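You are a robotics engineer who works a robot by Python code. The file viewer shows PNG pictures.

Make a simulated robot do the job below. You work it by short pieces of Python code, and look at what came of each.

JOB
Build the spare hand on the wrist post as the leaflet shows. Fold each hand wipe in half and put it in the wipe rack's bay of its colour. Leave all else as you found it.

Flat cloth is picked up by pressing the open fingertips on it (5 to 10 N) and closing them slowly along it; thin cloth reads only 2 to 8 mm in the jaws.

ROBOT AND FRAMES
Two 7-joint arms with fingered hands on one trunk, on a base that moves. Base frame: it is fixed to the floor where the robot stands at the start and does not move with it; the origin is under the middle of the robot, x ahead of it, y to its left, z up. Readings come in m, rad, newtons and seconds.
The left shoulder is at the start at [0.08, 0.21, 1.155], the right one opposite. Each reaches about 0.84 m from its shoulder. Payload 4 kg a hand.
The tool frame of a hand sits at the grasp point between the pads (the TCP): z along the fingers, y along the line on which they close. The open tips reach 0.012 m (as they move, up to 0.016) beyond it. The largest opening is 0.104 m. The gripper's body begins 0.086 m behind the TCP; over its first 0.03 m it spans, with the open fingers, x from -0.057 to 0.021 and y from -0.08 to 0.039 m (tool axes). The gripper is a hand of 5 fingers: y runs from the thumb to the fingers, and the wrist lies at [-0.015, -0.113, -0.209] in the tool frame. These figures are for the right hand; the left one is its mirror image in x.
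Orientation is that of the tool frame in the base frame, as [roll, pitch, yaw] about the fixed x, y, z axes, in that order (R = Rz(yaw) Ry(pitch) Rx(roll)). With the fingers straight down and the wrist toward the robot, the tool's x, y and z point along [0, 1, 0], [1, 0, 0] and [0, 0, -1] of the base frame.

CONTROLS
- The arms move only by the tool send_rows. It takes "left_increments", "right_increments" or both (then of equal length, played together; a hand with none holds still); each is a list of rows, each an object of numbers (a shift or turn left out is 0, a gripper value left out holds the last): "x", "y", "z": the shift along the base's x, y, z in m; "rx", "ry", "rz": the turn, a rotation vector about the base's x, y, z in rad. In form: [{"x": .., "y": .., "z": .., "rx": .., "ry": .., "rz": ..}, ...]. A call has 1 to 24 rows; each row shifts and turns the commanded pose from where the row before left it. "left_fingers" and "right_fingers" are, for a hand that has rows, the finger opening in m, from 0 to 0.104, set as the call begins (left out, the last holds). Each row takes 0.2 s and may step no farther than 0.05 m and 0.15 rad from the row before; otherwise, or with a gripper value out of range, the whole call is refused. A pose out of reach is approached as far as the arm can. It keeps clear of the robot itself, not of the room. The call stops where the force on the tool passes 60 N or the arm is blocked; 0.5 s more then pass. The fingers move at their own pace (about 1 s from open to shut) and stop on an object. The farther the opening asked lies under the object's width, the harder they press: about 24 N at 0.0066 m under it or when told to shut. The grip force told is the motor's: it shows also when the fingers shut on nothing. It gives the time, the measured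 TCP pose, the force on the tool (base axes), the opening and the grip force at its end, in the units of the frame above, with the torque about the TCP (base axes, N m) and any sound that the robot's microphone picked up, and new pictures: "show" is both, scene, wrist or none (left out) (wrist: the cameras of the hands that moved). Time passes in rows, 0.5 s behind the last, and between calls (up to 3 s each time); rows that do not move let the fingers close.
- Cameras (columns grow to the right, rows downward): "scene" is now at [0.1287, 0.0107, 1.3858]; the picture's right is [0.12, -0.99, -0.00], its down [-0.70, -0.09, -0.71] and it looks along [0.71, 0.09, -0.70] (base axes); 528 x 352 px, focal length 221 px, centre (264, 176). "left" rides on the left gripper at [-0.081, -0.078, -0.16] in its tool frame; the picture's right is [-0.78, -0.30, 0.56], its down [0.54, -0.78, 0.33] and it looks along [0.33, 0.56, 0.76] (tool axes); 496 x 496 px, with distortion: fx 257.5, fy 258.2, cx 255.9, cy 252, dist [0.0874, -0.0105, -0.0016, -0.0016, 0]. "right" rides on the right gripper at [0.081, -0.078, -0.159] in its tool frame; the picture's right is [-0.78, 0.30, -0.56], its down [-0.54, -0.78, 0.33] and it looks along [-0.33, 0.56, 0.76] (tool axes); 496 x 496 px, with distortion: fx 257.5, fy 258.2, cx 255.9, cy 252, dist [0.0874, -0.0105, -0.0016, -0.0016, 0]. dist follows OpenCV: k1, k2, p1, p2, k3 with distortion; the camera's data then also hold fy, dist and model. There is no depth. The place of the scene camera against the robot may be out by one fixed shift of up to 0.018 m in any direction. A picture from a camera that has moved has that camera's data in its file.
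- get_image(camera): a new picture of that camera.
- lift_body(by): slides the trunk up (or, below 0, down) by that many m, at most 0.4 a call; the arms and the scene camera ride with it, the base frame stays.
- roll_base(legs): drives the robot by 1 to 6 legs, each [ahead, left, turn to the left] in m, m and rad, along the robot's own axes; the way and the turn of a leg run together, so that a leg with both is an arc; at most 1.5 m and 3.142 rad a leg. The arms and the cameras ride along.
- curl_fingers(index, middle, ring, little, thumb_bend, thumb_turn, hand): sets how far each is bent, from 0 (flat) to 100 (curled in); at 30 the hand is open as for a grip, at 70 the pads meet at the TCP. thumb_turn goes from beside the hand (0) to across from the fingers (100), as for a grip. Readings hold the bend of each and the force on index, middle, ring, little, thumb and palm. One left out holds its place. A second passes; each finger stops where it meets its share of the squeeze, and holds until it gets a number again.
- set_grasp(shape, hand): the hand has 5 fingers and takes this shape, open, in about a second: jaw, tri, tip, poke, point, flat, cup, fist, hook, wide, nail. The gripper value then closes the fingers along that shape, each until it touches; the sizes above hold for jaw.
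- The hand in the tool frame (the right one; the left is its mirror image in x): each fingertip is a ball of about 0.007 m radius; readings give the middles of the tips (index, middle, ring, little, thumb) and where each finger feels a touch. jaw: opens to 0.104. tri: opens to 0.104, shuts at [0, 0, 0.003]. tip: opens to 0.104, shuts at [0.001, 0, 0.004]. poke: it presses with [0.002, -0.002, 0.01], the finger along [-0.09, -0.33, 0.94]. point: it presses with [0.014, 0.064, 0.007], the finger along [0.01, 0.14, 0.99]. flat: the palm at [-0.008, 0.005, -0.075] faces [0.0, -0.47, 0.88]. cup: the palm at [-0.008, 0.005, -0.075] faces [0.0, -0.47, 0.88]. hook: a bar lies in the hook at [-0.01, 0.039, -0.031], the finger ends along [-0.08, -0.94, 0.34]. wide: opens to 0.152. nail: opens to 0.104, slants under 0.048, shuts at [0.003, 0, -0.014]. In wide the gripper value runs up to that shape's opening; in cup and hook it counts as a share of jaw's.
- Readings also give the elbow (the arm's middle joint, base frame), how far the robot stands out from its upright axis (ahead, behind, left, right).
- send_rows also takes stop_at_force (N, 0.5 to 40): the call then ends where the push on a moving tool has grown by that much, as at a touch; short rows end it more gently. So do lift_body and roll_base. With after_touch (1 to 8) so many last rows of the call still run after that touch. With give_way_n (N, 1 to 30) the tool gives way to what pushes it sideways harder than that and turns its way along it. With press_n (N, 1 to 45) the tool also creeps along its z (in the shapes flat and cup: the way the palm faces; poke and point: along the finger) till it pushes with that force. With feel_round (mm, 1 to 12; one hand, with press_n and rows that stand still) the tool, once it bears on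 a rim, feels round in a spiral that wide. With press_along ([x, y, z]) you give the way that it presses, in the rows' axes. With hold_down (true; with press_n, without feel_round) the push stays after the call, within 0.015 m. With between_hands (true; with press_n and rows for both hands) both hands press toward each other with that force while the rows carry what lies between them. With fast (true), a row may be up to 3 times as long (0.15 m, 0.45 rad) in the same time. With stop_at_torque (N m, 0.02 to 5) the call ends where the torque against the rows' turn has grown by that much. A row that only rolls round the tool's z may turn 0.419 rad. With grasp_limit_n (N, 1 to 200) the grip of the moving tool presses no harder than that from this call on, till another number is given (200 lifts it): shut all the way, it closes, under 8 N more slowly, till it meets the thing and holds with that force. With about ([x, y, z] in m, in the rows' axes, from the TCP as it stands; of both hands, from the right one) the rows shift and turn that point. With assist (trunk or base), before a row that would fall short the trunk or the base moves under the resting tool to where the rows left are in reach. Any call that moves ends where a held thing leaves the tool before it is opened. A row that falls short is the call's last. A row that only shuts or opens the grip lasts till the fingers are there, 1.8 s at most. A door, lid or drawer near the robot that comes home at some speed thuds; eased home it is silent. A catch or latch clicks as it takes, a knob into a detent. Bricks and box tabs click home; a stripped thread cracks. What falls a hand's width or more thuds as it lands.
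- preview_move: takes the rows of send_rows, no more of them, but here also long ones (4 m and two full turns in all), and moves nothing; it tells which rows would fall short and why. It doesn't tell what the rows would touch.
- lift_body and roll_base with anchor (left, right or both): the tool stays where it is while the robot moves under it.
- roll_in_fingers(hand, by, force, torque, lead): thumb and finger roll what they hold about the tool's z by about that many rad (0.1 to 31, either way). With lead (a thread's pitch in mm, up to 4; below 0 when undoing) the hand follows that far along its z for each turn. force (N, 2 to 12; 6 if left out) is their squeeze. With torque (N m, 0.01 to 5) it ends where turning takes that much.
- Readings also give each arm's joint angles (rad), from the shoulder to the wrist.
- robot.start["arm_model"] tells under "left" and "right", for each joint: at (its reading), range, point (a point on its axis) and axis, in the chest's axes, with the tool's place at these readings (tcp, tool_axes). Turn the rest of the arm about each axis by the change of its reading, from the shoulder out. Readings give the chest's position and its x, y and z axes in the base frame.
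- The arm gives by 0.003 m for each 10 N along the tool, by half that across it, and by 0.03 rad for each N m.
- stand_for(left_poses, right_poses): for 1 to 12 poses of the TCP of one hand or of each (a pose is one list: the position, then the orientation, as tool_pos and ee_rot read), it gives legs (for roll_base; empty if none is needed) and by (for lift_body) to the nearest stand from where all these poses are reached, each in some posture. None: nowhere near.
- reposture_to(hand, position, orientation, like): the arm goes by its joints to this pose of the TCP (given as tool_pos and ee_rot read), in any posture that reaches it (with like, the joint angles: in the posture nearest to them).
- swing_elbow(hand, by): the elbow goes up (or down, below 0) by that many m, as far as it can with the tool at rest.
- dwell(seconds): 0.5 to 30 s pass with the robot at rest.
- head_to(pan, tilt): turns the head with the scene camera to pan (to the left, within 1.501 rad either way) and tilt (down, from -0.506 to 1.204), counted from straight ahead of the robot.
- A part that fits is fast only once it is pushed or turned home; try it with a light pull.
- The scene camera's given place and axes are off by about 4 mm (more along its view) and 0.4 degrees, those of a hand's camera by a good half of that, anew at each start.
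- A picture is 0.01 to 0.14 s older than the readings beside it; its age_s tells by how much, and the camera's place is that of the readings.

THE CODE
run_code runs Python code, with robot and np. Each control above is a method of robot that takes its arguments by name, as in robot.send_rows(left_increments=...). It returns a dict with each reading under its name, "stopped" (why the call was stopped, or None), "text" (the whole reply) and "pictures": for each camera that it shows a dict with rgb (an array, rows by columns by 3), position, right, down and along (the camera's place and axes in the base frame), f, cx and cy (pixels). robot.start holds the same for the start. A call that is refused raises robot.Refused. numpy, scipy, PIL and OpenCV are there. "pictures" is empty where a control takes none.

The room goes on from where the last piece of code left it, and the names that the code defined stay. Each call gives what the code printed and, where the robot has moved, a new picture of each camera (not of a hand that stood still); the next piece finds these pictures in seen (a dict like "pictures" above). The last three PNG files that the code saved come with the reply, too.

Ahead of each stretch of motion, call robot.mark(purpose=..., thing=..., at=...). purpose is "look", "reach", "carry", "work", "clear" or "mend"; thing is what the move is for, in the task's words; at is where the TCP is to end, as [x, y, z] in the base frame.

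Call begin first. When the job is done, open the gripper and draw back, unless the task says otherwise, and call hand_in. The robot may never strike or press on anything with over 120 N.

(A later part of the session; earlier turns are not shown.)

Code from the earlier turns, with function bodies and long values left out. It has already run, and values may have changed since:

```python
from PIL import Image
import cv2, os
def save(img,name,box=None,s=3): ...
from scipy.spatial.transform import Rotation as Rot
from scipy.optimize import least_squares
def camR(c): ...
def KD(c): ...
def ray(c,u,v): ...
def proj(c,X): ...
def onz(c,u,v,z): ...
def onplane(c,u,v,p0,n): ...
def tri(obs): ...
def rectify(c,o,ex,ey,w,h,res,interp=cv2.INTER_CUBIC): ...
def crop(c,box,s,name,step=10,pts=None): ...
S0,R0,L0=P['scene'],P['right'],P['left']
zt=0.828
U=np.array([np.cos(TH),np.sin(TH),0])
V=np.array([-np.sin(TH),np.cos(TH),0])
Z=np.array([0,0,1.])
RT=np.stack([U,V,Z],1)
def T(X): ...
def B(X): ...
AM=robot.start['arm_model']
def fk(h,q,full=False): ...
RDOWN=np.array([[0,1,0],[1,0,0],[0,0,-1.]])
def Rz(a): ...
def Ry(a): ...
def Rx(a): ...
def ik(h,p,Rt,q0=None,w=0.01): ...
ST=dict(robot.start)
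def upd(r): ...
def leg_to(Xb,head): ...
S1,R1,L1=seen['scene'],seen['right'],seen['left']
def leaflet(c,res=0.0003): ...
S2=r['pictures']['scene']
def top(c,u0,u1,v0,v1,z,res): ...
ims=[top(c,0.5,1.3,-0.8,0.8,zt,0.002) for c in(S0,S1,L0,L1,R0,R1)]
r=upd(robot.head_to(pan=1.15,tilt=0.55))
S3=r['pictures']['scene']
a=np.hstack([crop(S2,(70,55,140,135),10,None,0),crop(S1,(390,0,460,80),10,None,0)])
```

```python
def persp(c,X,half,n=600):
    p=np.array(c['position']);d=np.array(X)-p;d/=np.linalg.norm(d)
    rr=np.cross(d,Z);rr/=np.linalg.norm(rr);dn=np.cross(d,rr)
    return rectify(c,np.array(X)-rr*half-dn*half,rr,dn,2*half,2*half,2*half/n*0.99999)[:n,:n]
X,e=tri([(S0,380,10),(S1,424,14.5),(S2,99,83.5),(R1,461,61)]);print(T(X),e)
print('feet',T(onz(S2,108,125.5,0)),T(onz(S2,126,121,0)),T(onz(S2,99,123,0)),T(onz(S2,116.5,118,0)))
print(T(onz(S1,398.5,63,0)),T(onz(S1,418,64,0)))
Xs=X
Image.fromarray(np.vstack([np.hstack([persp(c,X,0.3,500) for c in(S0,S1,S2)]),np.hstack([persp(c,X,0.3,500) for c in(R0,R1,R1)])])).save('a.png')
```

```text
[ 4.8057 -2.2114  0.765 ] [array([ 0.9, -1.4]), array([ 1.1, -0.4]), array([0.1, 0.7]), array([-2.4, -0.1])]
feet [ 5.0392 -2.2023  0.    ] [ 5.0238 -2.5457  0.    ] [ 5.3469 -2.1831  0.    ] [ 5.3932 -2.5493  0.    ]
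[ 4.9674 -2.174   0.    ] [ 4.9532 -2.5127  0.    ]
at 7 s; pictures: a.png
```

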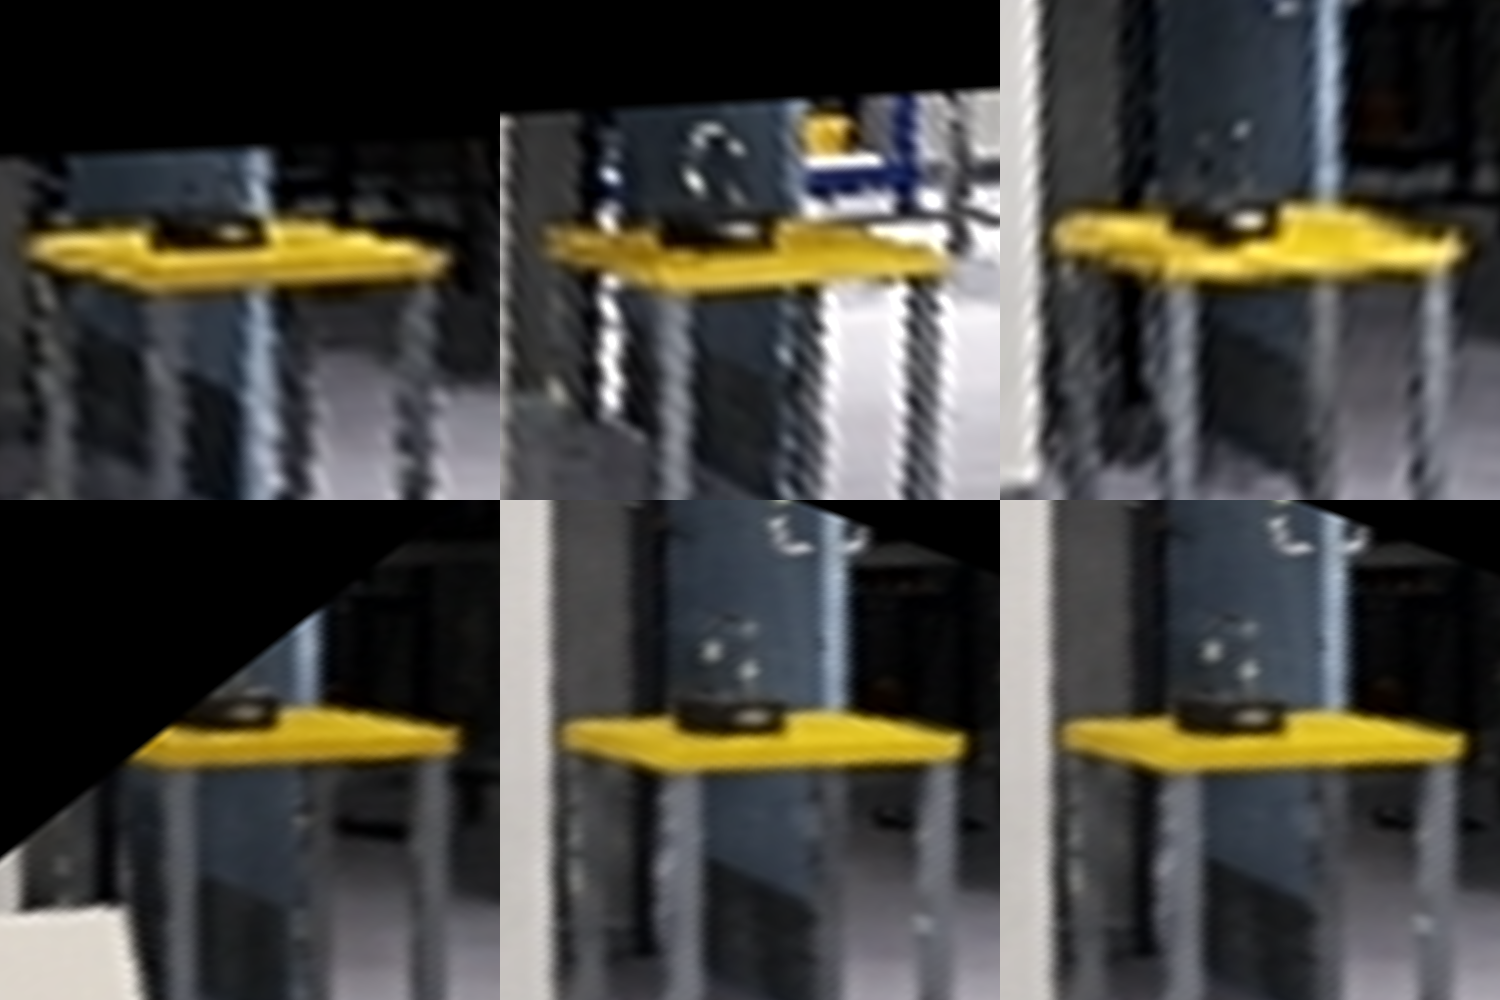

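```python
def pose(h,s=None):
    s=s or ST
    return T(s[h+'_tool_pos']), RT.T@Rot.from_euler('xyz',s[h+'_ee_rot']).as_matrix()
CAMT={}
for h,c in(('left',L1),('right',R1)):
    p,Rm=pose(h)
    CAMT[h]=(Rm.T@(T(c['position'])-p), (camR(c)@RT)@Rm)   # pos in tool, rows=cam axes in tool
print(CAMT)
def vcam(h,p,Rm):
    c=dict(L1 if h=='left' else R1);o,A=CAMT[h]
    c['position']=B(p+Rm@o);Ab=A@Rm.T@RT.T
    c['right'],c['down'],c['along']=Ab;return c
maskL=np.zeros((496,496),np.uint8)
cv2.fillPoly(maskL,[np.array([(0,300),(160,200),(230,215),(260,240),(205,280),(250,330),(310,385),(305,412),(250,395),(160,365),(110,450),(90,496),(0,496)])],1)
maskR=maskL[:,::-1].copy()
G=np.array([(u,v,0.85) for u in np.linspace(1.05,1.22,5) for v in np.linspace(-0.6,-0.15,8)])
l0=np.array([0.873,-0.12,0.828]);lu=np.array([0.102,0,0.273]);LL=np.linalg.norm(lu);lu/=LL;ln=np.array([-lu[2],0,lu[0]])
def vis(h,p,Rm):
    c=vcam(h,p,Rm);m=proj(c,B(G));ok=(m[:,0]>5)&(m[:,0]<490)&(m[:,1]>5)&(m[:,1]<490)
    mi=np.clip(m.astype(int),0,495);ok&=(maskL if h=='left' else maskR)[mi[:,1],mi[:,0]]==0
    o=T(c['position']);d=G-o;t=((l0-o)@ln)/(d@ln);Xp=o+d*t[:,None]
    hit=(t>0)&(t<1)&((Xp-l0)@lu<LL)&(Xp[:,1]<-0.12)&(Xp[:,1]>-0.52)
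    return (ok&~hit).mean()
def chest():
    C=RT.T@np.array(ST['chest axes']).T;return T(ST['chest position']),C
def ldist(X):
    d=X-l0;a=np.clip(d@lu,0,LL);v=np.clip(X[:,1],-0.52,-0.12)
    Q=l0+a[:,None]*lu;Q[:,1]=v;return np.linalg.norm(X-Q,axis=1).min()
HP=np.array([[x,y,z] for x in(-0.024,0.058) for y in(-0.068,0.074) for z in(-0.12,0.011)]+[[-0.1,-0.078,-0.15]])
rng=np.random.default_rng(0)
cp,C=chest();cp=cp+[0,0,0.1];q0=np.array(ST['left_joint angles']);rg=np.array(AM['left']['range'])
res=[]
for i in range(40000):
    q=np.clip(q0+rng.normal(0,1,7)*[.4,.45,.4,.6,.5,.7,.6],rg[:,0]+0.15,rg[:,1]-0.15);q[3]=max(q[3],0.45)
    p,Rm=fk('left',q);p=C@p+cp;Rm=C@Rm
    if (p+Rm@CAMT['left'][0])[0]<0.78: continue
    Xh=p+HP@Rm.T
    if ldist(Xh)<0.07 or Xh[:,2].min()<0.95: continue
    v=vis('left',p,Rm)
    if v>0.7: res.append((v-0.15*np.linalg.norm(q-q0),v,q,p,Rm))
res.sort(key=lambda a:-a[0])
for a in res[:8]: print(round(a[1],2),a[2],a[3],Rot.from_matrix(a[4]@RDOWN.T).as_rotvec(),a[3]+a[4]@CAMT['left'][0])
```

```text
{'left': (array([-0.0799, -0.078 , -0.158 ]), array([[-0.7771, -0.2965,  0.5552],
       [ 0.5339, -0.7777,  0.3318],
       [ 0.3334,  0.5542,  0.7627]])), 'right': (array([ 0.0796, -0.0793, -0.1604]), array([[-0.7758,  0.296 , -0.5572],
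       [-0.5351, -0.7766,  0.3325],
       [-0.3343,  0.5561,  0.7609]]))}
1.0 [-0.081   1.6091  0.4318  0.45   -0.3069 -1.3304  1.1165] [ 0.9611 -0.0876  1.218 ] [-0.8418  0.0105  0.9288] [ 0.9163 -0.0656  1.405 ]
0.98 [ 0.0231  1.4829  0.4969  0.45    0.0189 -1.3115  1.0812] [ 0.9589 -0.0823  1.1669] [-1.1271  0.2259  0.926 ] [0.9243 0.0019 1.3377]
0.85 [ 0.0457  1.5001  0.6192  0.6222 -0.0085 -1.8571  0.8494] [ 0.8482 -0.0695  1.1872] [-0.9745  0.5651  0.7339] [0.8765 0.0183 1.3572]
0.82 [-0.1814  1.5797  0.6339  0.8977  0.1292 -1.8571  0.8949] [ 0.8272 -0.1762  1.3246] [-1.1706  0.3902  0.4318] [ 0.8129 -0.0636  1.4813]
0.82 [ 0.197   1.8577  0.2157  0.5846  0.1682 -1.8571  0.5709] [ 0.8276 -0.0027  1.3752] [-0.6453  0.0913  0.455 ] [0.7835 0.006  1.5634]
0.95 [-0.0013  1.6738 -0.2186  0.45    0.1364 -1.8571  1.9355] [ 0.8817 -0.0746  1.2144] [-0.7648  0.1865  1.6984] [ 0.9005 -0.0352  1.4028]
0.8 [-0.2712  1.5635  0.5341  0.897  -0.1318 -1.8568  0.8695] [ 0.8304 -0.1904  1.2759] [-0.887   0.322   0.5569] [ 0.8194 -0.1293  1.4591]
0.9 [ 0.2806  1.4804  0.0976  0.6351  0.1142 -1.8571  1.6887] [0.8636 0.0749 1.1677] [-0.9757  0.3422  1.7168] [0.8726 0.1564 1.343 ]
at 7 s; pictures: none, as the robot has not moved
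```

```python
from scipy.spatial.transform import Slerp
def mkrows(p0,R0_,wps,vmax=0.04,wmax=0.12,n=None,blend=0.0,ease=True):
    """wps: list of (pos,R or None) in table axes. Smooth path, eased at both ends."""
    Ps=[np.array(p0,float)];Rs=[R0_]
    for w in wps:
        Ps.append(np.array(w[0],float));Rs.append(Rs[-1] if w[1] is None else w[1])
    cost=[max(np.linalg.norm(Ps[i+1]-Ps[i])/vmax,Rot.from_matrix(Rs[i+1]@Rs[i].T).magnitude()/wmax,1e-6) for i in range(len(wps))]
    S=np.r_[0,np.cumsum(cost)];tot=S[-1]
    if n is None: n=int(np.ceil(tot+(1.0 if ease and tot>1.5 else 0)-1e-6)) or 1
    w=np.ones(n)
    if ease and n>=3: w[0]=w[-1]=0.5
    s=np.r_[0,np.cumsum(w)]/w.sum()*tot;s[-1]=tot
    PP=np.array(Ps)
    def at(s_): return np.stack([np.interp(s_,S,PP[:,k]) for k in range(3)],-1)
    Q=at(s)
    if blend>0:
        for i in range(1,n):
            b=min(blend,s[i],tot-s[i]);Q[i]=at(s[i]+np.linspace(-b,b,9)).mean(0)
    RR=Slerp(S,Rot.from_matrix(np.array(Rs)))(np.clip(s,0,tot))
    rows=[]
    for i in range(n):
        d=B(Q[i+1]-Q[i]);rv=B((RR[i+1]*RR[i].inv()).as_rotvec())
        rows.append(dict(x=float(d[0]),y=float(d[1]),z=float(d[2]),rx=float(rv[0]),ry=float(rv[1]),rz=float(rv[2])))
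    return rows
def row(d=(0,0,0),rv=(0,0,0)):
    d=B(d);rv=B(rv);return dict(x=float(d[0]),y=float(d[1]),z=float(d[2]),rx=float(rv[0]),ry=float(rv[1]),rz=float(rv[2]))
def rep(h,r=None):
    p,Rm=pose(h)
    print(h,'p',p,'rot',Rot.from_matrix(Rm@RDOWN.T).as_rotvec(),'F',np.round(T(ST[h+'_contact_force']),1),'M',np.round(T(ST[h+'_moment']),2),'w',ST[h+'_gripper_width'],'g',ST[h+'_gripper_force'],'ff',ST[h+'_finger forces'],'q',ST[h+'_joint angles'])
    if r is not None:
        if r['stopped']: print('  STOPPED:',r['stopped'])
        known=('clock','left_','right_','trunk travel','robot x','stands out','chest ','head pan')
        for l in r['text'].split('\n'):
            if not l.startswith(known) or 'touch' in l: print('  >>',l)
def send(h,rows,fingers=None,quiet=False,**kw):
    a={h+'_increments':rows}
    if fingers is not None: a[h+'_fingers']=float(fingers)
    r=upd(robot.send_rows(**a,**kw))
    if not quiet: rep(h,r)
    return r
def go(h,wps,fingers=None,vmax=0.04,wmax=0.12,blend=1.0,tail=0,n=None,**kw):
    p,Rm=pose(h);rows=mkrows(p,Rm,wps,vmax,wmax,n=n,blend=blend)+[row()]*tail
    assert len(rows)<=24,len(rows)
    return send(h,rows,fingers,**kw)
def prev(h,wps,**kw):
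    p,Rm=pose(h);rows=mkrows(p,Rm,wps,**kw)
    r=robot.preview_move(**{h+'_increments':rows});print(len(rows),'rows:',r['text'][:700]);return r
def mark(purpose,thing,at): robot.mark(purpose=purpose,thing=thing,at=[round(float(x),4) for x in B(at)])
mark('look','palm of the spare hand',[0.91,-0.12,1.277])
r=upd(robot.lift_body(by=0.2));rep('left',r)
r=upd(robot.head_to(pan=-0.15,tilt=0.95))
tg=[([0.91,-0.12,1.277],Rz(-0.3)@RDOWN)]
prev('left',tg)
print(vis('left',np.array(tg[0][0]),tg[0][1]))
```

```text
left p [ 0.7514 -0.1215  1.2746] rot [ 0.003   0.0036 -0.0008] F [1.  0.6 0.9] M [-0.03 -0.01 -0.01] w 0.1038 g 0.1 ff [0.0, 0.0, 0.0, 0.1, 0.0, 0.1] q [-0.14, 1.147, -0.052, 1.51, -0.065, -2.018, 0.129]
5 rows: every row is in reach
left fingertips at the last pose, as now bent (base frame): [[0.972, 0.015, 1.274], [0.976, 0.032, 1.273], [0.979, 0.049, 1.277], [0.978, 0.064, 1.296], [0.857, 0.037, 1.275]]
0.6
at 12 s; pictures: scene, right, left
```

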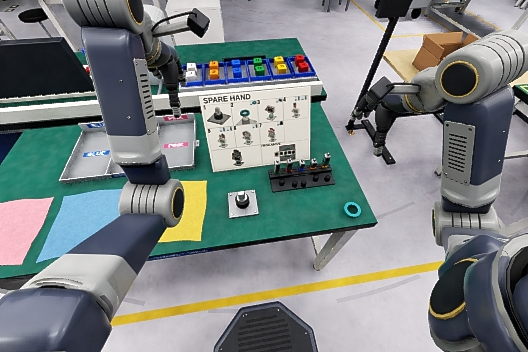

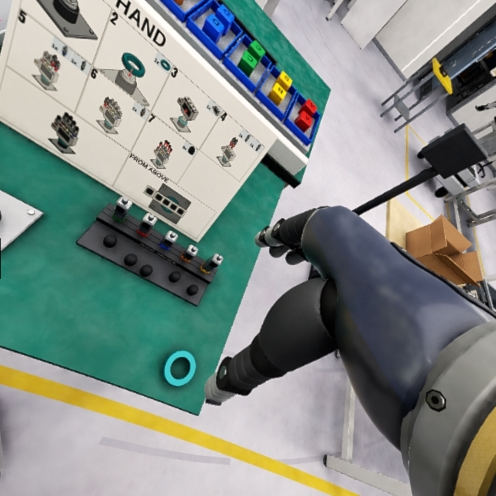

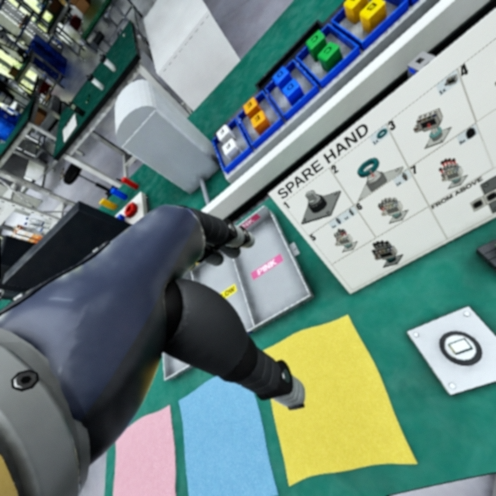

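```python
S4,R4,L4=seen['scene'],seen['right'],seen['left']
crop(L4,(380,30,460,100),12,'a.png')
crop(S4,(180,70,340,230),6,'b.png')
for z in(0.828,0.87,0.9,0.92): print(T(onz(L4,421,60,z)))
Image.fromarray(leaflet(R4)).save('c.png')
```

```text
[ 1.312  -0.5556  0.828 ]
[ 1.2678 -0.5311  0.87  ]
[ 1.2362 -0.5137  0.9   ]
[ 1.2151 -0.5021  0.92  ]
at 12 s; pictures: a.png, b.png, c.png
```

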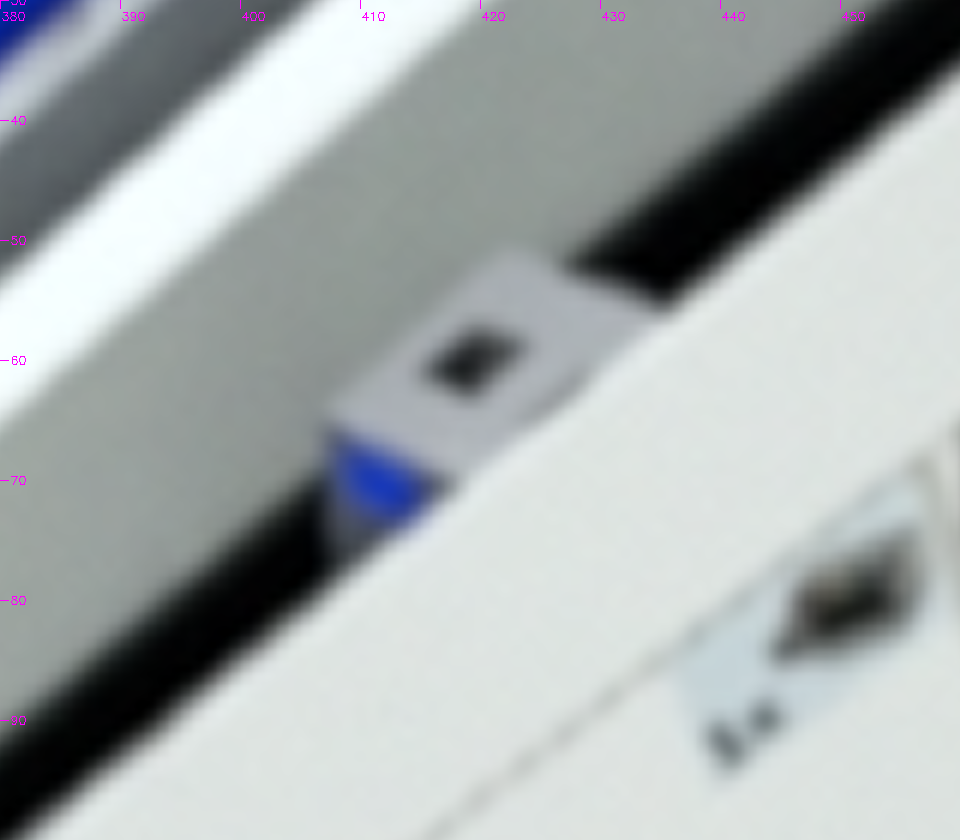

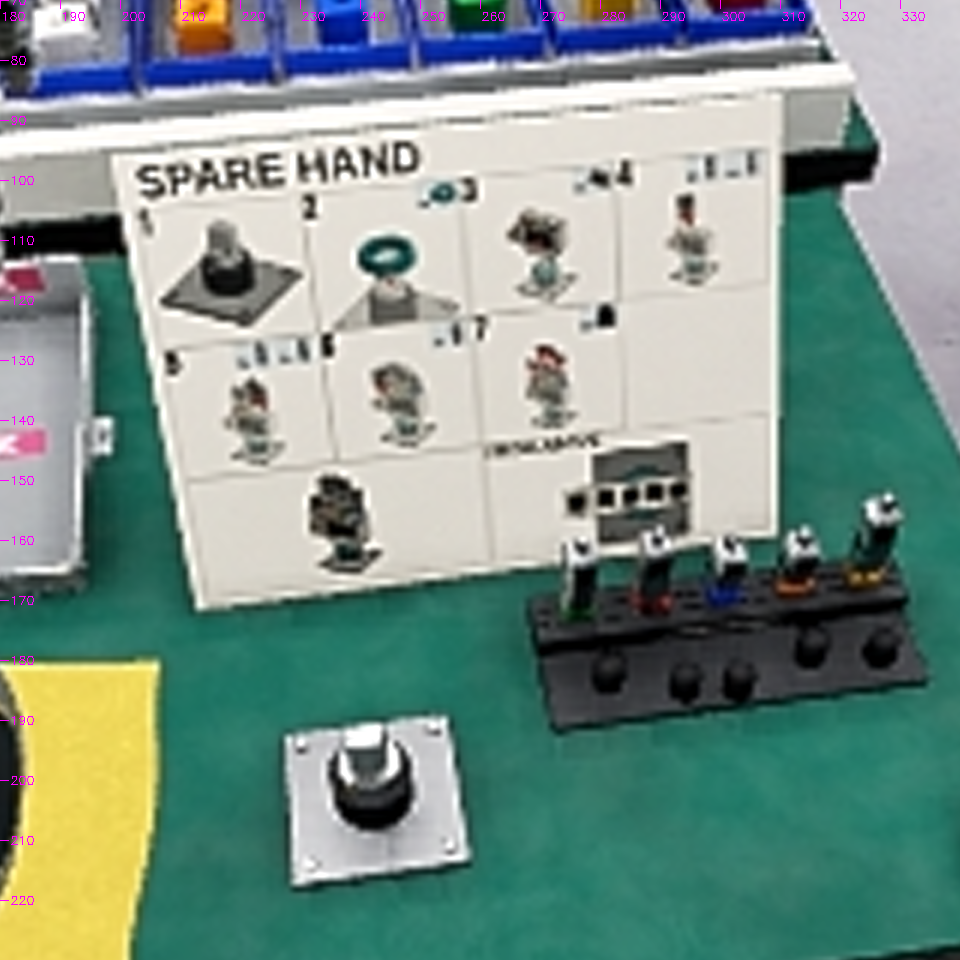

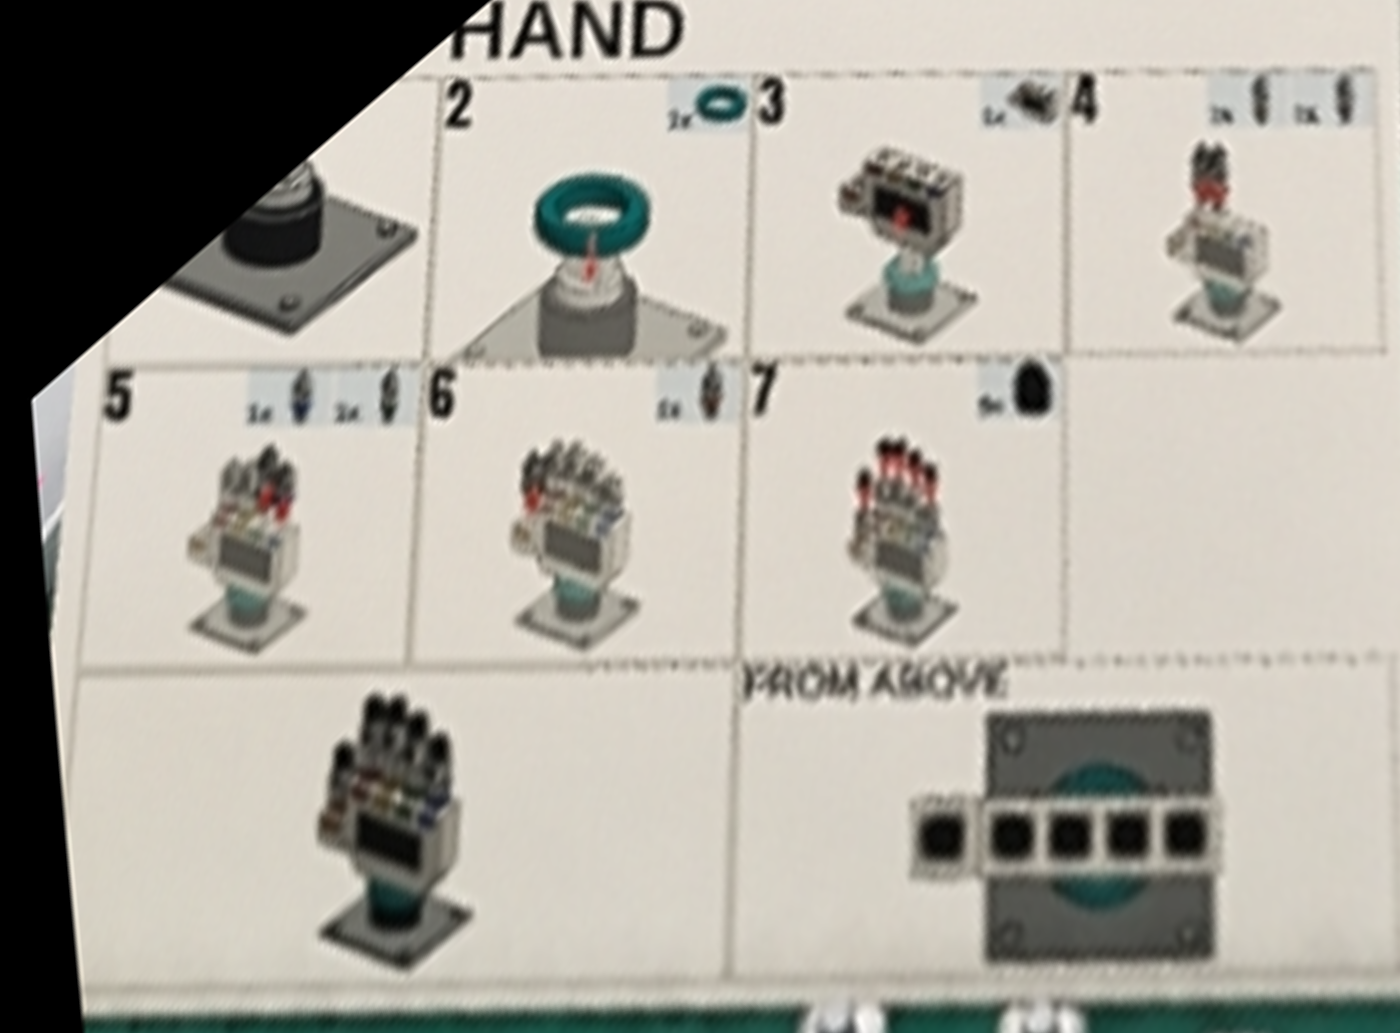

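```python
def topg(c,uc,vc,z,half=0.04,n=400,step=0.01,circ=None):
    res=2*half/n
    im=rectify(c,B([uc+half,vc+half,z]),-V,-U,2*half*1.00001,2*half*1.00001,res)[:n,:n].copy()
    for k in np.arange(-np.floor(half/step),np.floor(half/step)+1):
        x=int(round((half+k*step)/res));L=14 if k==0 else 7
        for a,b in(((x,0),(x,L)),((x,n-1),(x,n-1-L)),((0,x),(L,x)),((n-1,x),(n-1-L,x))): cv2.line(im,a,b,(255,0,255),1)
    cv2.drawMarker(im,(n//2,n//2),(255,0,0),cv2.MARKER_CROSS,12,1)
    for rr in (circ or []): cv2.circle(im,(n//2,n//2),int(round(rr/res)),(255,0,0),1,cv2.LINE_AA)
    return im
def grid(ims,name,cols=4):
    ims=list(ims)
    while len(ims)%cols: ims.append(np.zeros_like(ims[0]))
    Image.fromarray(np.vstack([np.hstack(ims[i:i+cols]) for i in range(0,len(ims),cols)])).save(name)
print(T(onz(R4,180.3,368.5,0.84)))
grid([topg(c,0.612,-0.635,0.84,0.05) for c in(R4,R1,S1,S4)]+[topg(c,0.70,-0.229,0.908,0.04) for c in(L1,L4,L0,R0)]+[topg(c,0.70,-0.229,0.833,0.07) for c in(L1,L4,L0,R0)],'a.png')
for n,(u,v) in dict(poleFootN=(393,163),poleFootF=(349,130),baseFront=(258,304),baseFL=(240,308),baseR=(318,351)).items(): print(n,T(onz(S4,u,v,0)),T(onz(S4,u,v,0.3)))
print('wood leg',T(onz(S4,437,174,0)),'wood corner',T(onz(S2,174,134,0.75)),T(onz(S2,225,149,0.75)),'green legs',T(onz(S2,271,198,0)),T(onz(S2,327,219,0)))
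print('own table leg',T(onz(S4,317,269,0)))
```

```text
[ 0.609  -0.6289  0.84  ]
poleFootN [ 1.3649 -1.6104  0.    ] [ 1.1592 -1.3524  0.3   ]
poleFootF [ 1.8394 -1.3746  0.    ] [ 1.543  -1.1616  0.3   ]
baseFront [ 0.4413 -0.2449  0.    ] [ 0.4121 -0.2478  0.3   ]
baseFL [ 0.4366 -0.1331  0.    ] [ 0.4083 -0.1574  0.3   ]
baseR [ 0.1656 -0.5455  0.    ] [ 0.1891 -0.491   0.3   ]
wood leg [ 1.1909 -1.9326  0.    ] wood corner [ 1.82   -1.3943  0.75  ] [ 1.2713 -1.3985  0.75  ] green legs [ 1.1986 -1.9373  0.    ] [ 0.5973 -1.9446  0.    ]
own table leg [ 0.5847 -0.6639  0.    ]
at 12 s; pictures: a.png
```

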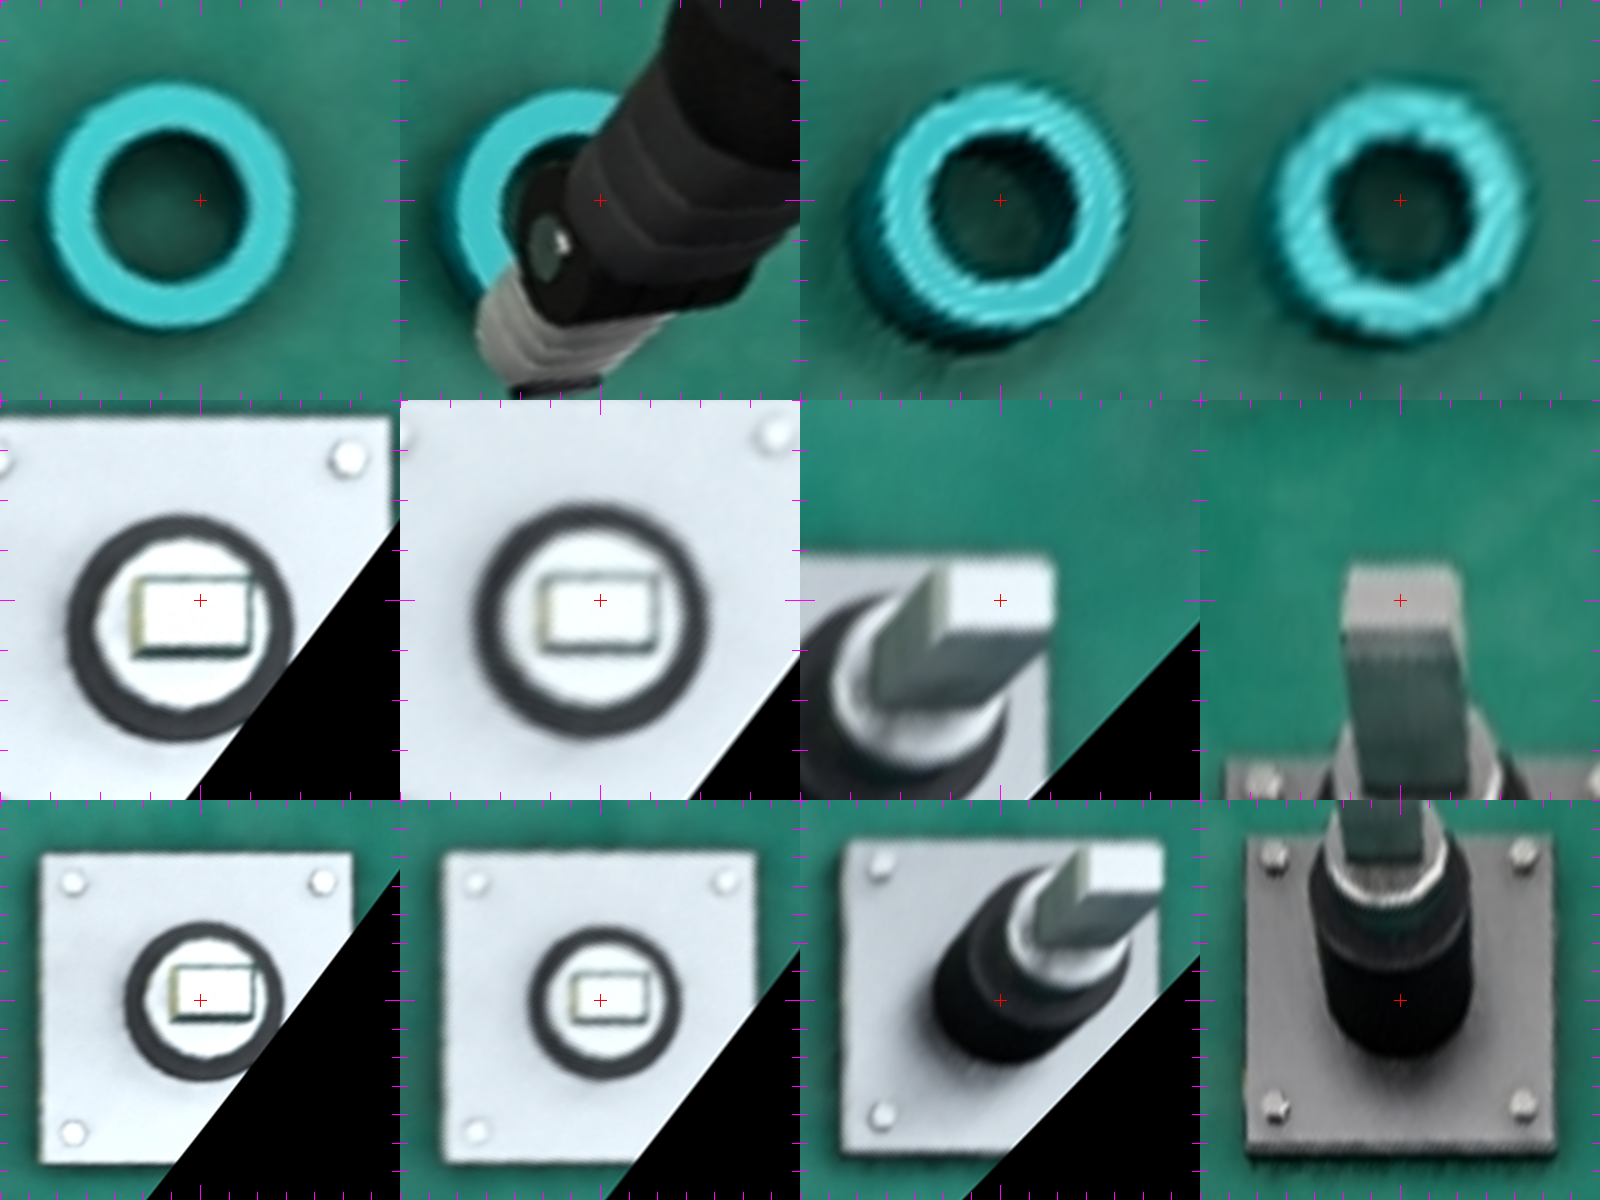

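```python
ring=np.array([0.611,-0.627])
mark('reach','wrist ring',[ring[0],ring[1],0.84])
r=upd(robot.set_grasp(shape='tri',hand='right'));rep('right',r);print(ST['right_fingertips'],ST['right_bend'])
r=go('right',[([ring[0],ring[1],0.92],RDOWN)],fingers=0.085,vmax=0.045)
print(ST['right_fingertips'],ST['right_bend'],ST['chest position'])
```

```text
right p [ 0.6219 -0.5344  1.2272] rot [ 0.002   0.0026 -0.0018] F [-0.8 -0.5 -0.2] M [ 0.01 -0.03 -0.02] w 0.1019 g 0.0 ff [0.1, 0.0, 0.1, 0.1, 0.0, 0.0] q [0.883, 0.997, -0.616, 2.032, 0.801, -2.016, 0.353]
[[0.0098, 0.0581, 0.0021], [-0.009, 0.0588, 0.0036], [-0.0251, -0.0073, -0.0523], [-0.0367, -0.01, -0.0555], [0.0003, -0.0591, 0.0027]] [31.0, 30.0, 94.0, 92.0, 30.0, 97.0]
right p [ 0.6104 -0.6222  0.9234] rot [ 0.002   0.0026 -0.0018] F [ 1.2 -0.6  0.1] M [-0.01 -0.02  0.01] w 0.0839 g 0.3 ff [0.0, 0.1, 0.0, 0.0, 0.0, 0.0] q [1.438, 0.168, -0.904, 1.66, 0.459, -1.199, -0.546]
  >> right joints allow a turn about the tool's z of: [2.094, -2.967]
[[0.0088, 0.049, 0.0036], [-0.0083, 0.0494, 0.0044], [-0.0249, -0.0071, -0.0548], [-0.0373, -0.0084, -0.0624], [-0.0006, -0.0497, 0.0029]] [38.0, 38.0, 95.0, 96.0, 38.0, 98.0] [0.2118, -0.2155, 1.355]
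at 16 s; pictures: scene, right
```

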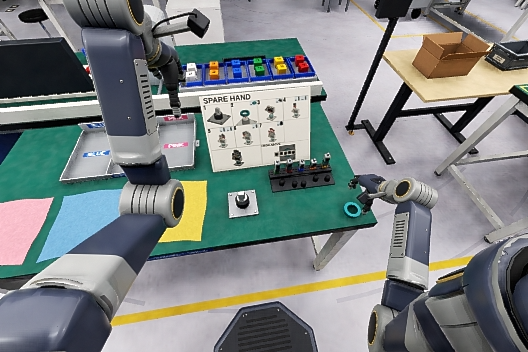

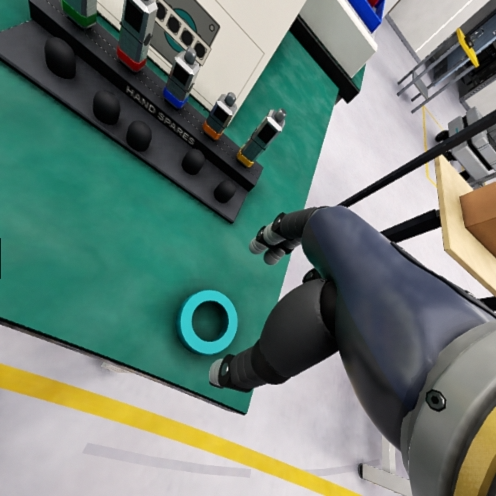

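```python
from scipy.ndimage import map_coordinates
R5=seen['right'];S5=seen['scene']
def samp(c,m,ch=None):
    im=c['rgb'].astype(float)
    g=im@np.array(ch if ch is not None else [1/3,1/3,1/3])
    return map_coordinates(g,[m[...,1],m[...,0]],order=1,mode='nearest')
def circ_edges(c,cen,rad,sign,ch=None,angs=None,w=0.004,minstep=15):
    out=[]
    for a in (np.linspace(0,2*np.pi,72,endpoint=False) if angs is None else angs):
        rs=np.linspace(rad-w,rad+w,81);X=np.array(cen)+np.outer(rs,[np.cos(a),np.sin(a),0])
        m=proj(c,B(X));g=samp(c,m,ch);d=np.gradient(np.convolve(g,np.ones(9)/9,'same'))*sign;d[:6]=0;d[-6:]=0
        i=np.argmax(d)
        if d[i]*20>minstep: out.append(m[i])
    return np.array(out)
def fitcirc(obs,x0):
    def f(x):
        o=[]
        for c,m,k in obs:
            Xs=np.array([T(onz(c,u,v,x[2])) for u,v in m]);o.append(np.hypot(Xs[:,0]-x[0],Xs[:,1]-x[1])-x[3+k])
        return np.concatenate(o)*1000
    s=least_squares(f,x0,loss='soft_l1',f_scale=0.3,x_scale=0.001);return s.x,np.median(abs(s.fun))
x=[0.6105,-0.6275,0.843,0.030,0.019]
for it in range(2):
    obs=[]
    for c in(R4,R5):
        obs+= [(c,circ_edges(c,x[:3],x[3],-1),0),(c,circ_edges(c,x[:3],x[4],1),1)]
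    x,e=fitcirc(obs,x);print(x,e)
grid([topg(c,x[0],x[1],x[2],0.05,circ=x[3:]) for c in(R4,R1,R5,S5)],'a.png')
crop(R5,(0,0,300,240),5,'b.png',step=20)
print(T(onz(R5,246.5,414.5,zt)),T(onz(R4,200,414,zt)),T(onz(R1,254.5,435,zt)),tri([(R5,246.5,414.5),(R4,200,414),(R1,254.5,435)]))
```

```text
[ 0.6101 -0.6287  0.8414  0.0301  0.0195] 0.8642748637180415
[ 0.6101 -0.6287  0.8414  0.0301  0.0195] 0.8704745741261333
Traceback (most recent call last):
  File "code19", line 29, in <module>
    grid([topg(c,x[0],x[1],x[2],0.05,circ=x[3:]) for c in(R4,R1,R5,S5)],'a.png')
          ~~~~^^^^^^^^^^^^^^^^^^^^^^^^^^^^^^^^^^
  File "code17", line 9, in topg
    for rr in (circ or []): cv2.circle(im,(n//2,n//2),int(round(rr/res)),(255,0,0),1,cv2.LINE_AA)
               ^^^^^^^^^^
ValueError: The truth value of an array with more than one element is ambiguous. Use a.any() or a.all()
at 16 s; pictures: none, as the robot has not moved
```

```python
grid([topg(c,x[0],x[1],x[2],0.05,circ=list(x[3:])) for c in(R4,R1,R5,S5)],'a.png')
crop(R5,(0,0,300,240),5,'b.png',step=20)
print(T(onz(R5,246.5,414.5,zt)),T(onz(R4,200,414,zt)),T(onz(R1,254.5,435,zt)),tri([(R5,246.5,414.5),(R4,200,414),(R1,254.5,435)]))
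p,Rm=pose('right');print(Rm.T@(T(R5['position'])-p),CAMT['right'][0])
tips=p+np.array(ST['right_fingertips'])@Rm.T
crop(R5,(170,200,330,410),5,'c.png',pts=proj(R5,B(tips)))
```

```text
[ 0.5509 -0.7081  0.828 ] [ 0.5545 -0.7075  0.828 ] [ 0.5502 -0.7052  0.828 ] (array([ 0.6597, -0.6131,  0.8205]), [array([-0.9, -1.3]), array([-0.4,  1.6]), array([ 0.9, -1.4])])
[ 0.079  -0.0779 -0.1604] [ 0.0796 -0.0793 -0.1604]
at 16 s; pictures: a.png, b.png, c.png
```

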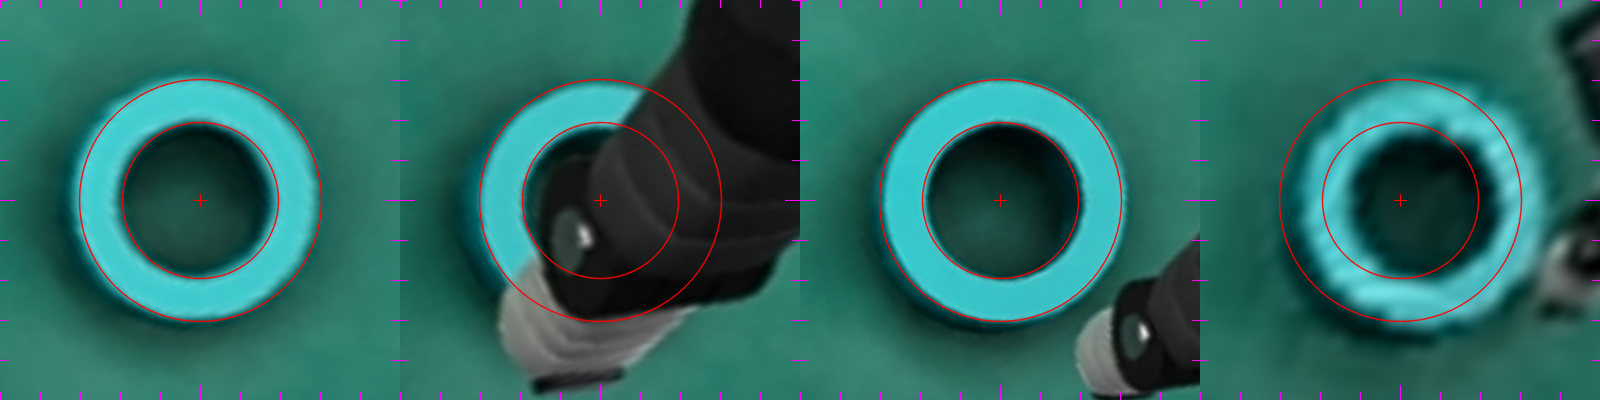

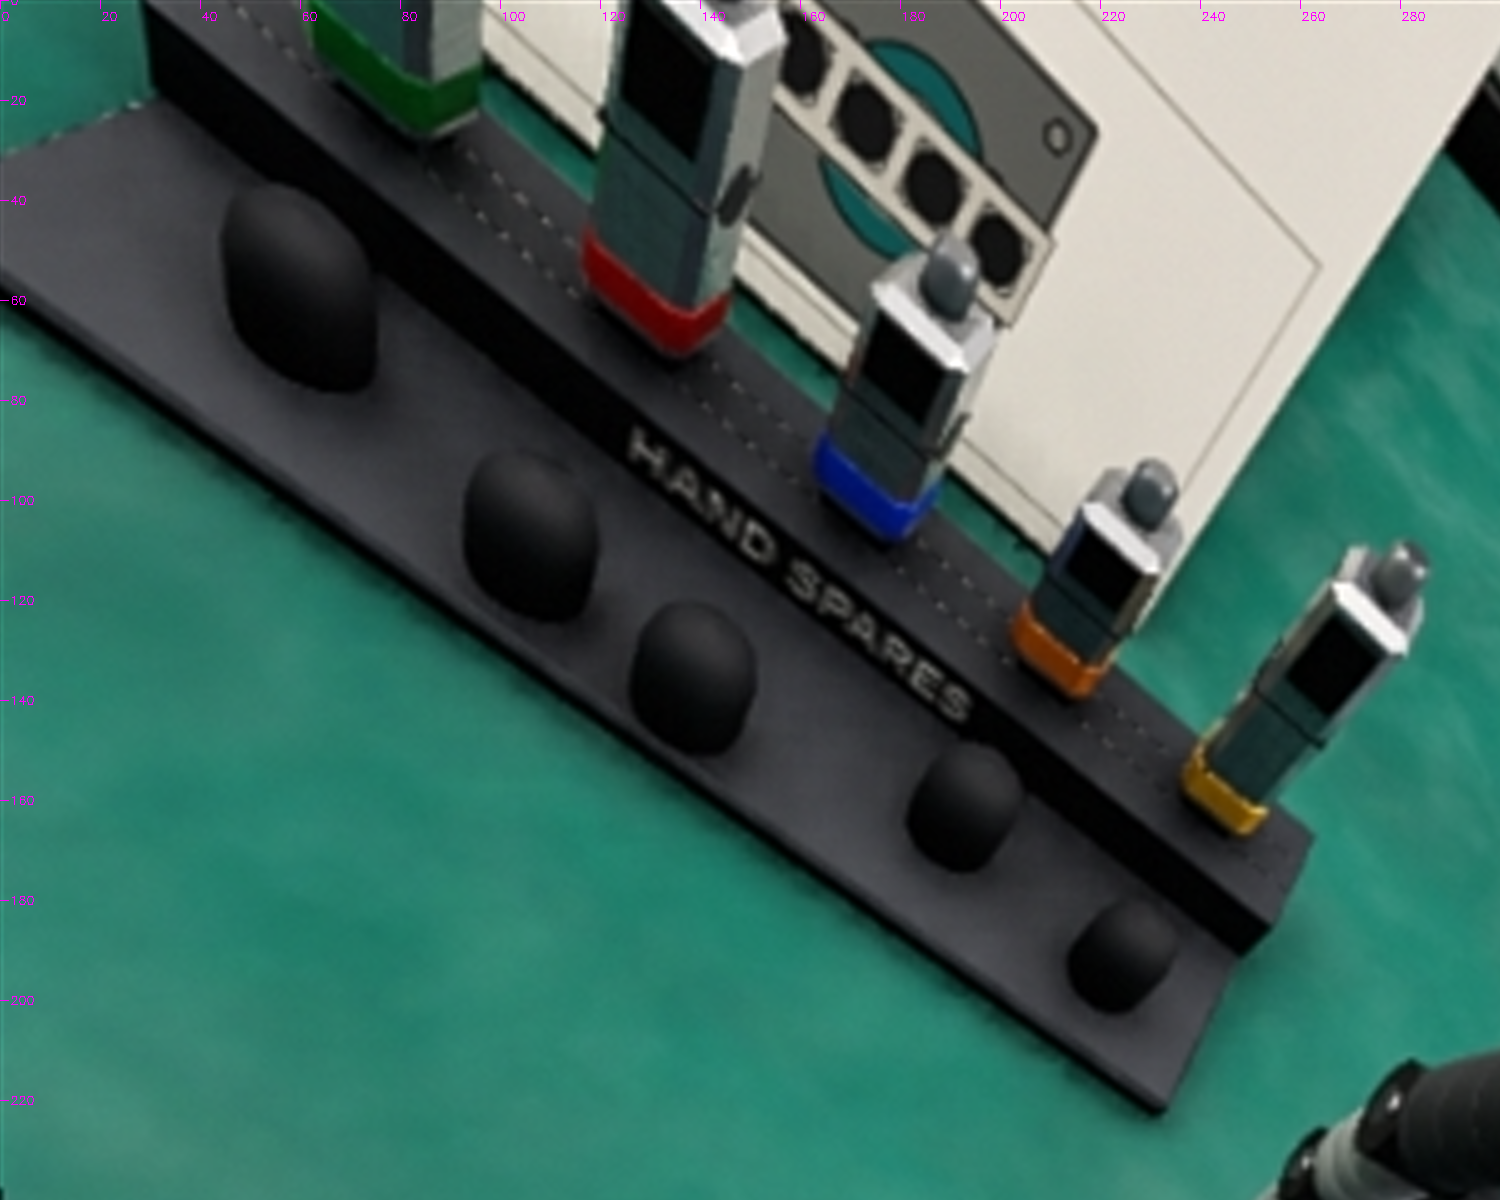

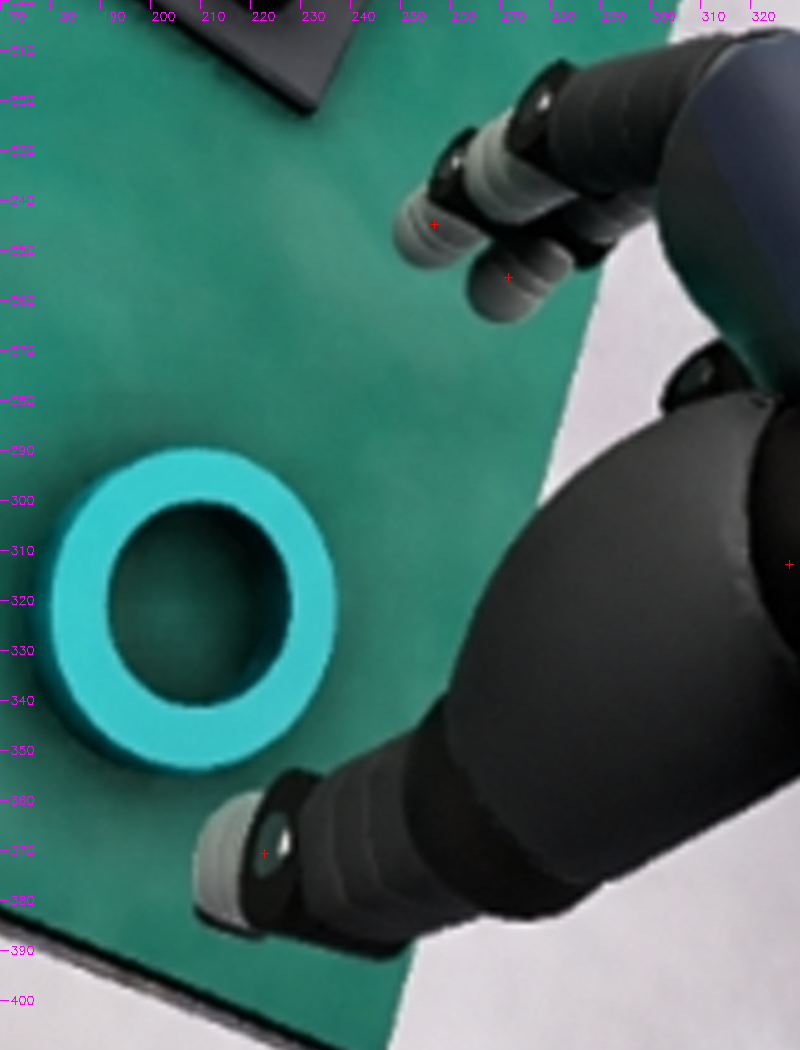

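```python
LOG=[]
def logc(h,c):
    p,Rm=pose(h);LOG.append((h,p,Rm,T(c['position']),camR(c)@RT));print('cam in tool',Rm.T@(T(c['position'])-p),Rot.from_matrix(((camR(c)@RT)@Rm).T@CAMT[h][1]).as_rotvec())
RD=RDOWN
r=go('right',[([0.610,-0.6297,0.885],RD),([0.610,-0.6297,0.851],RD)],fingers=0.078,vmax=0.03,show='wrist');R6=r['pictures']['right'];logc('right',R6)
print(ST['right_fingertips'])
r=send('right',[row((0,0,-0.003))]*6+[row((0,0,0.002))],stop_at_force=3,after_touch=1,show='wrist');logc('right',r['pictures']['right'])
print(r['text'])
```

```text
right p [ 0.6105 -0.632   0.8488] rot [-0.005  -0.0046  0.0002] F [1.8 0.4 1.9] M [ 0.02 -0.05  0.01] w 0.0788 g 0.1 ff [0.7, 1.1, 0.0, 0.0, 0.0, 0.1] q [1.436, 0.129, -0.876, 1.431, 0.501, -0.979, -0.709]
  >> right_touch: [[0.0069, 0.0407, 0.005], [-0.0064, 0.0416, 0.0047], -, -, -]
  >> right joints allow a turn about the tool's z of: [3.316, -2.618]
cam in tool [ 0.0803 -0.0784 -0.1598] [ 0.0013  0.0006 -0.0003]
[[0.0079, 0.0466, 0.0046], [-0.0083, 0.0475, 0.003], [-0.0245, -0.0077, -0.0564], [-0.0356, -0.0075, -0.0625], [-0.0003, -0.0472, 0.0034]]
right p [ 0.6094 -0.6325  0.8439] rot [-0.007  -0.0036 -0.0008] F [0.4 0.5 0.1] M [0.01 0.02 0.03] w 0.0792 g 0.0 ff [0.1, 0.0, 0.0, 0.1, 0.0, 0.0] q [1.435, 0.126, -0.869, 1.415, 0.504, -0.967, -0.721]
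  >> right joints allow a turn about the tool's z of: [3.316, -2.618]
  >> a touch in row 5; it went on from row 7
cam in tool [ 0.0794 -0.0778 -0.1599] [-0.0003  0.0036  0.0035]
clock: 18.7
left_tool_pos: [0.7604, 0.0012, 1.2771]
left_ee_rot: [-3.14, -0.003, 1.732]
left_contact_force: [-0.7, -0.2, -0.3]
left_moment: [0.03, -0.01, 0.01]
left_gripper_width: 0.1038
left_gripper_force: 0.0
left_shape: jaw
left_bend: [30.0, 30.0, 30.0, 30.0, 30.0, 97.0]
left_finger forces: [0.0, 0.0, 0.0, 0.0, 0.0, 0.0]
left_fingertips: [[-0.0056, 0.0582, 0.0029], [0.0113, 0.0595, 0.0043], [0.0278, 0.0604, 0.0002], [0.042, 0.0576, -0.0187], [-0.0004, -0.0594, 0.0025]]
left_joint angles: [-0.14, 1.147, -0.052, 1.506, -0.065, -2.014, 0.129]
left_elbow: [0.5173, 0.013, 1.2136]
right_tool_pos: [0.7034, -0.5259, 0.8439]
right_ee_rot: [3.138, 0.007, 1.732]
right_contact_force: [0.3, 0.6, 0.1]
right_moment: [0.01, 0.02, 0.03]
right_gripper_width: 0.0792
right_gripper_force: 0.0
right_shape: tri
right_bend: [40.0, 40.0, 95.0, 96.0, 40.0, 98.0]
right_finger forces: [0.1, 0.0, 0.0, 0.1, 0.0, 0.0]
right_fingertips: [[0.0087, 0.0457, 0.0044], [-0.0093, 0.0454, 0.0041], [-0.0245, -0.0077, -0.0564], [-0.0356, -0.0075, -0.0625], [-0.0003, -0.0472, 0.0034]]
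right_joint angles: [1.435, 0.126, -0.869, 1.415, 0.504, -0.967, -0.721]
right_elbow: [0.3147, -0.4352, 1.0565]
right joints allow a turn about the tool's z of: [3.316, -2.618]
a touch in row 5; it went on from row 7
trunk travel left (down, up): [-0.73, 0.11]
robot x, y, heading: [0.2136, -0.2154, 0.162]
stands out: [0.655, 0.27, 0.282, 0.451]
chest position: [0.2119, -0.2155, 1.355]
chest axes: [[0.9871, 0.1604, -0.0025], [-0.1604, 0.9871, 0.0007], [0.0026, -0.0002, 1.0]]
head pan, tilt: [-0.148, 0.948]
at 19 s; pictures: scene, right
```

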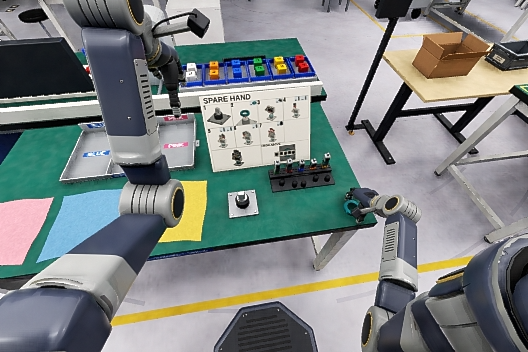

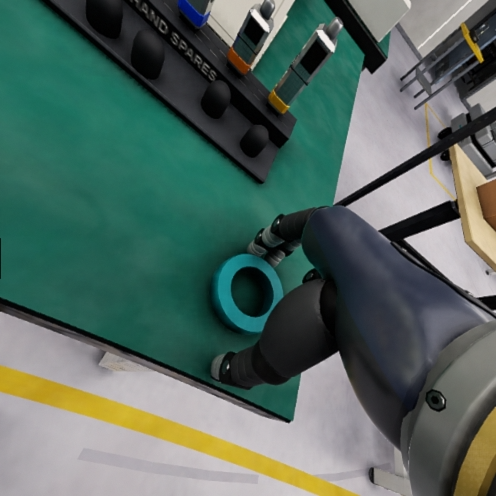

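```python
R7=seen['right'];logc('right',R7)
grid([topg(c,0.615,-0.632,z,0.05,circ=[0.03,0.019]) for z in(0.8414,0.848) for c in(R4,R5,R6,R7)],'a.png')
p,Rm=pose('right');tips=p+np.array(ST['right_fingertips'])@Rm.T
a=np.hstack([crop(R6,(190,210,320,400),5,None),crop(R7,(190,210,320,400),5,None,pts=proj(R7,B(tips)))]);Image.fromarray(a).save('b.png')
for c in(R4,R5,R6,R7): print(T(c['position']),c['age_s'])
```

```text
cam in tool [ 0.0794 -0.0778 -0.1599] [-0.0003  0.0036  0.0035]
[ 0.5446 -0.4521  1.3866] 0.027
[ 0.5331 -0.5434  1.0842] 0.041
[ 0.5313 -0.5509  1.0078] 0.034
[ 0.531  -0.5519  1.003 ] 0.049
at 19 s; pictures: a.png, b.png
```

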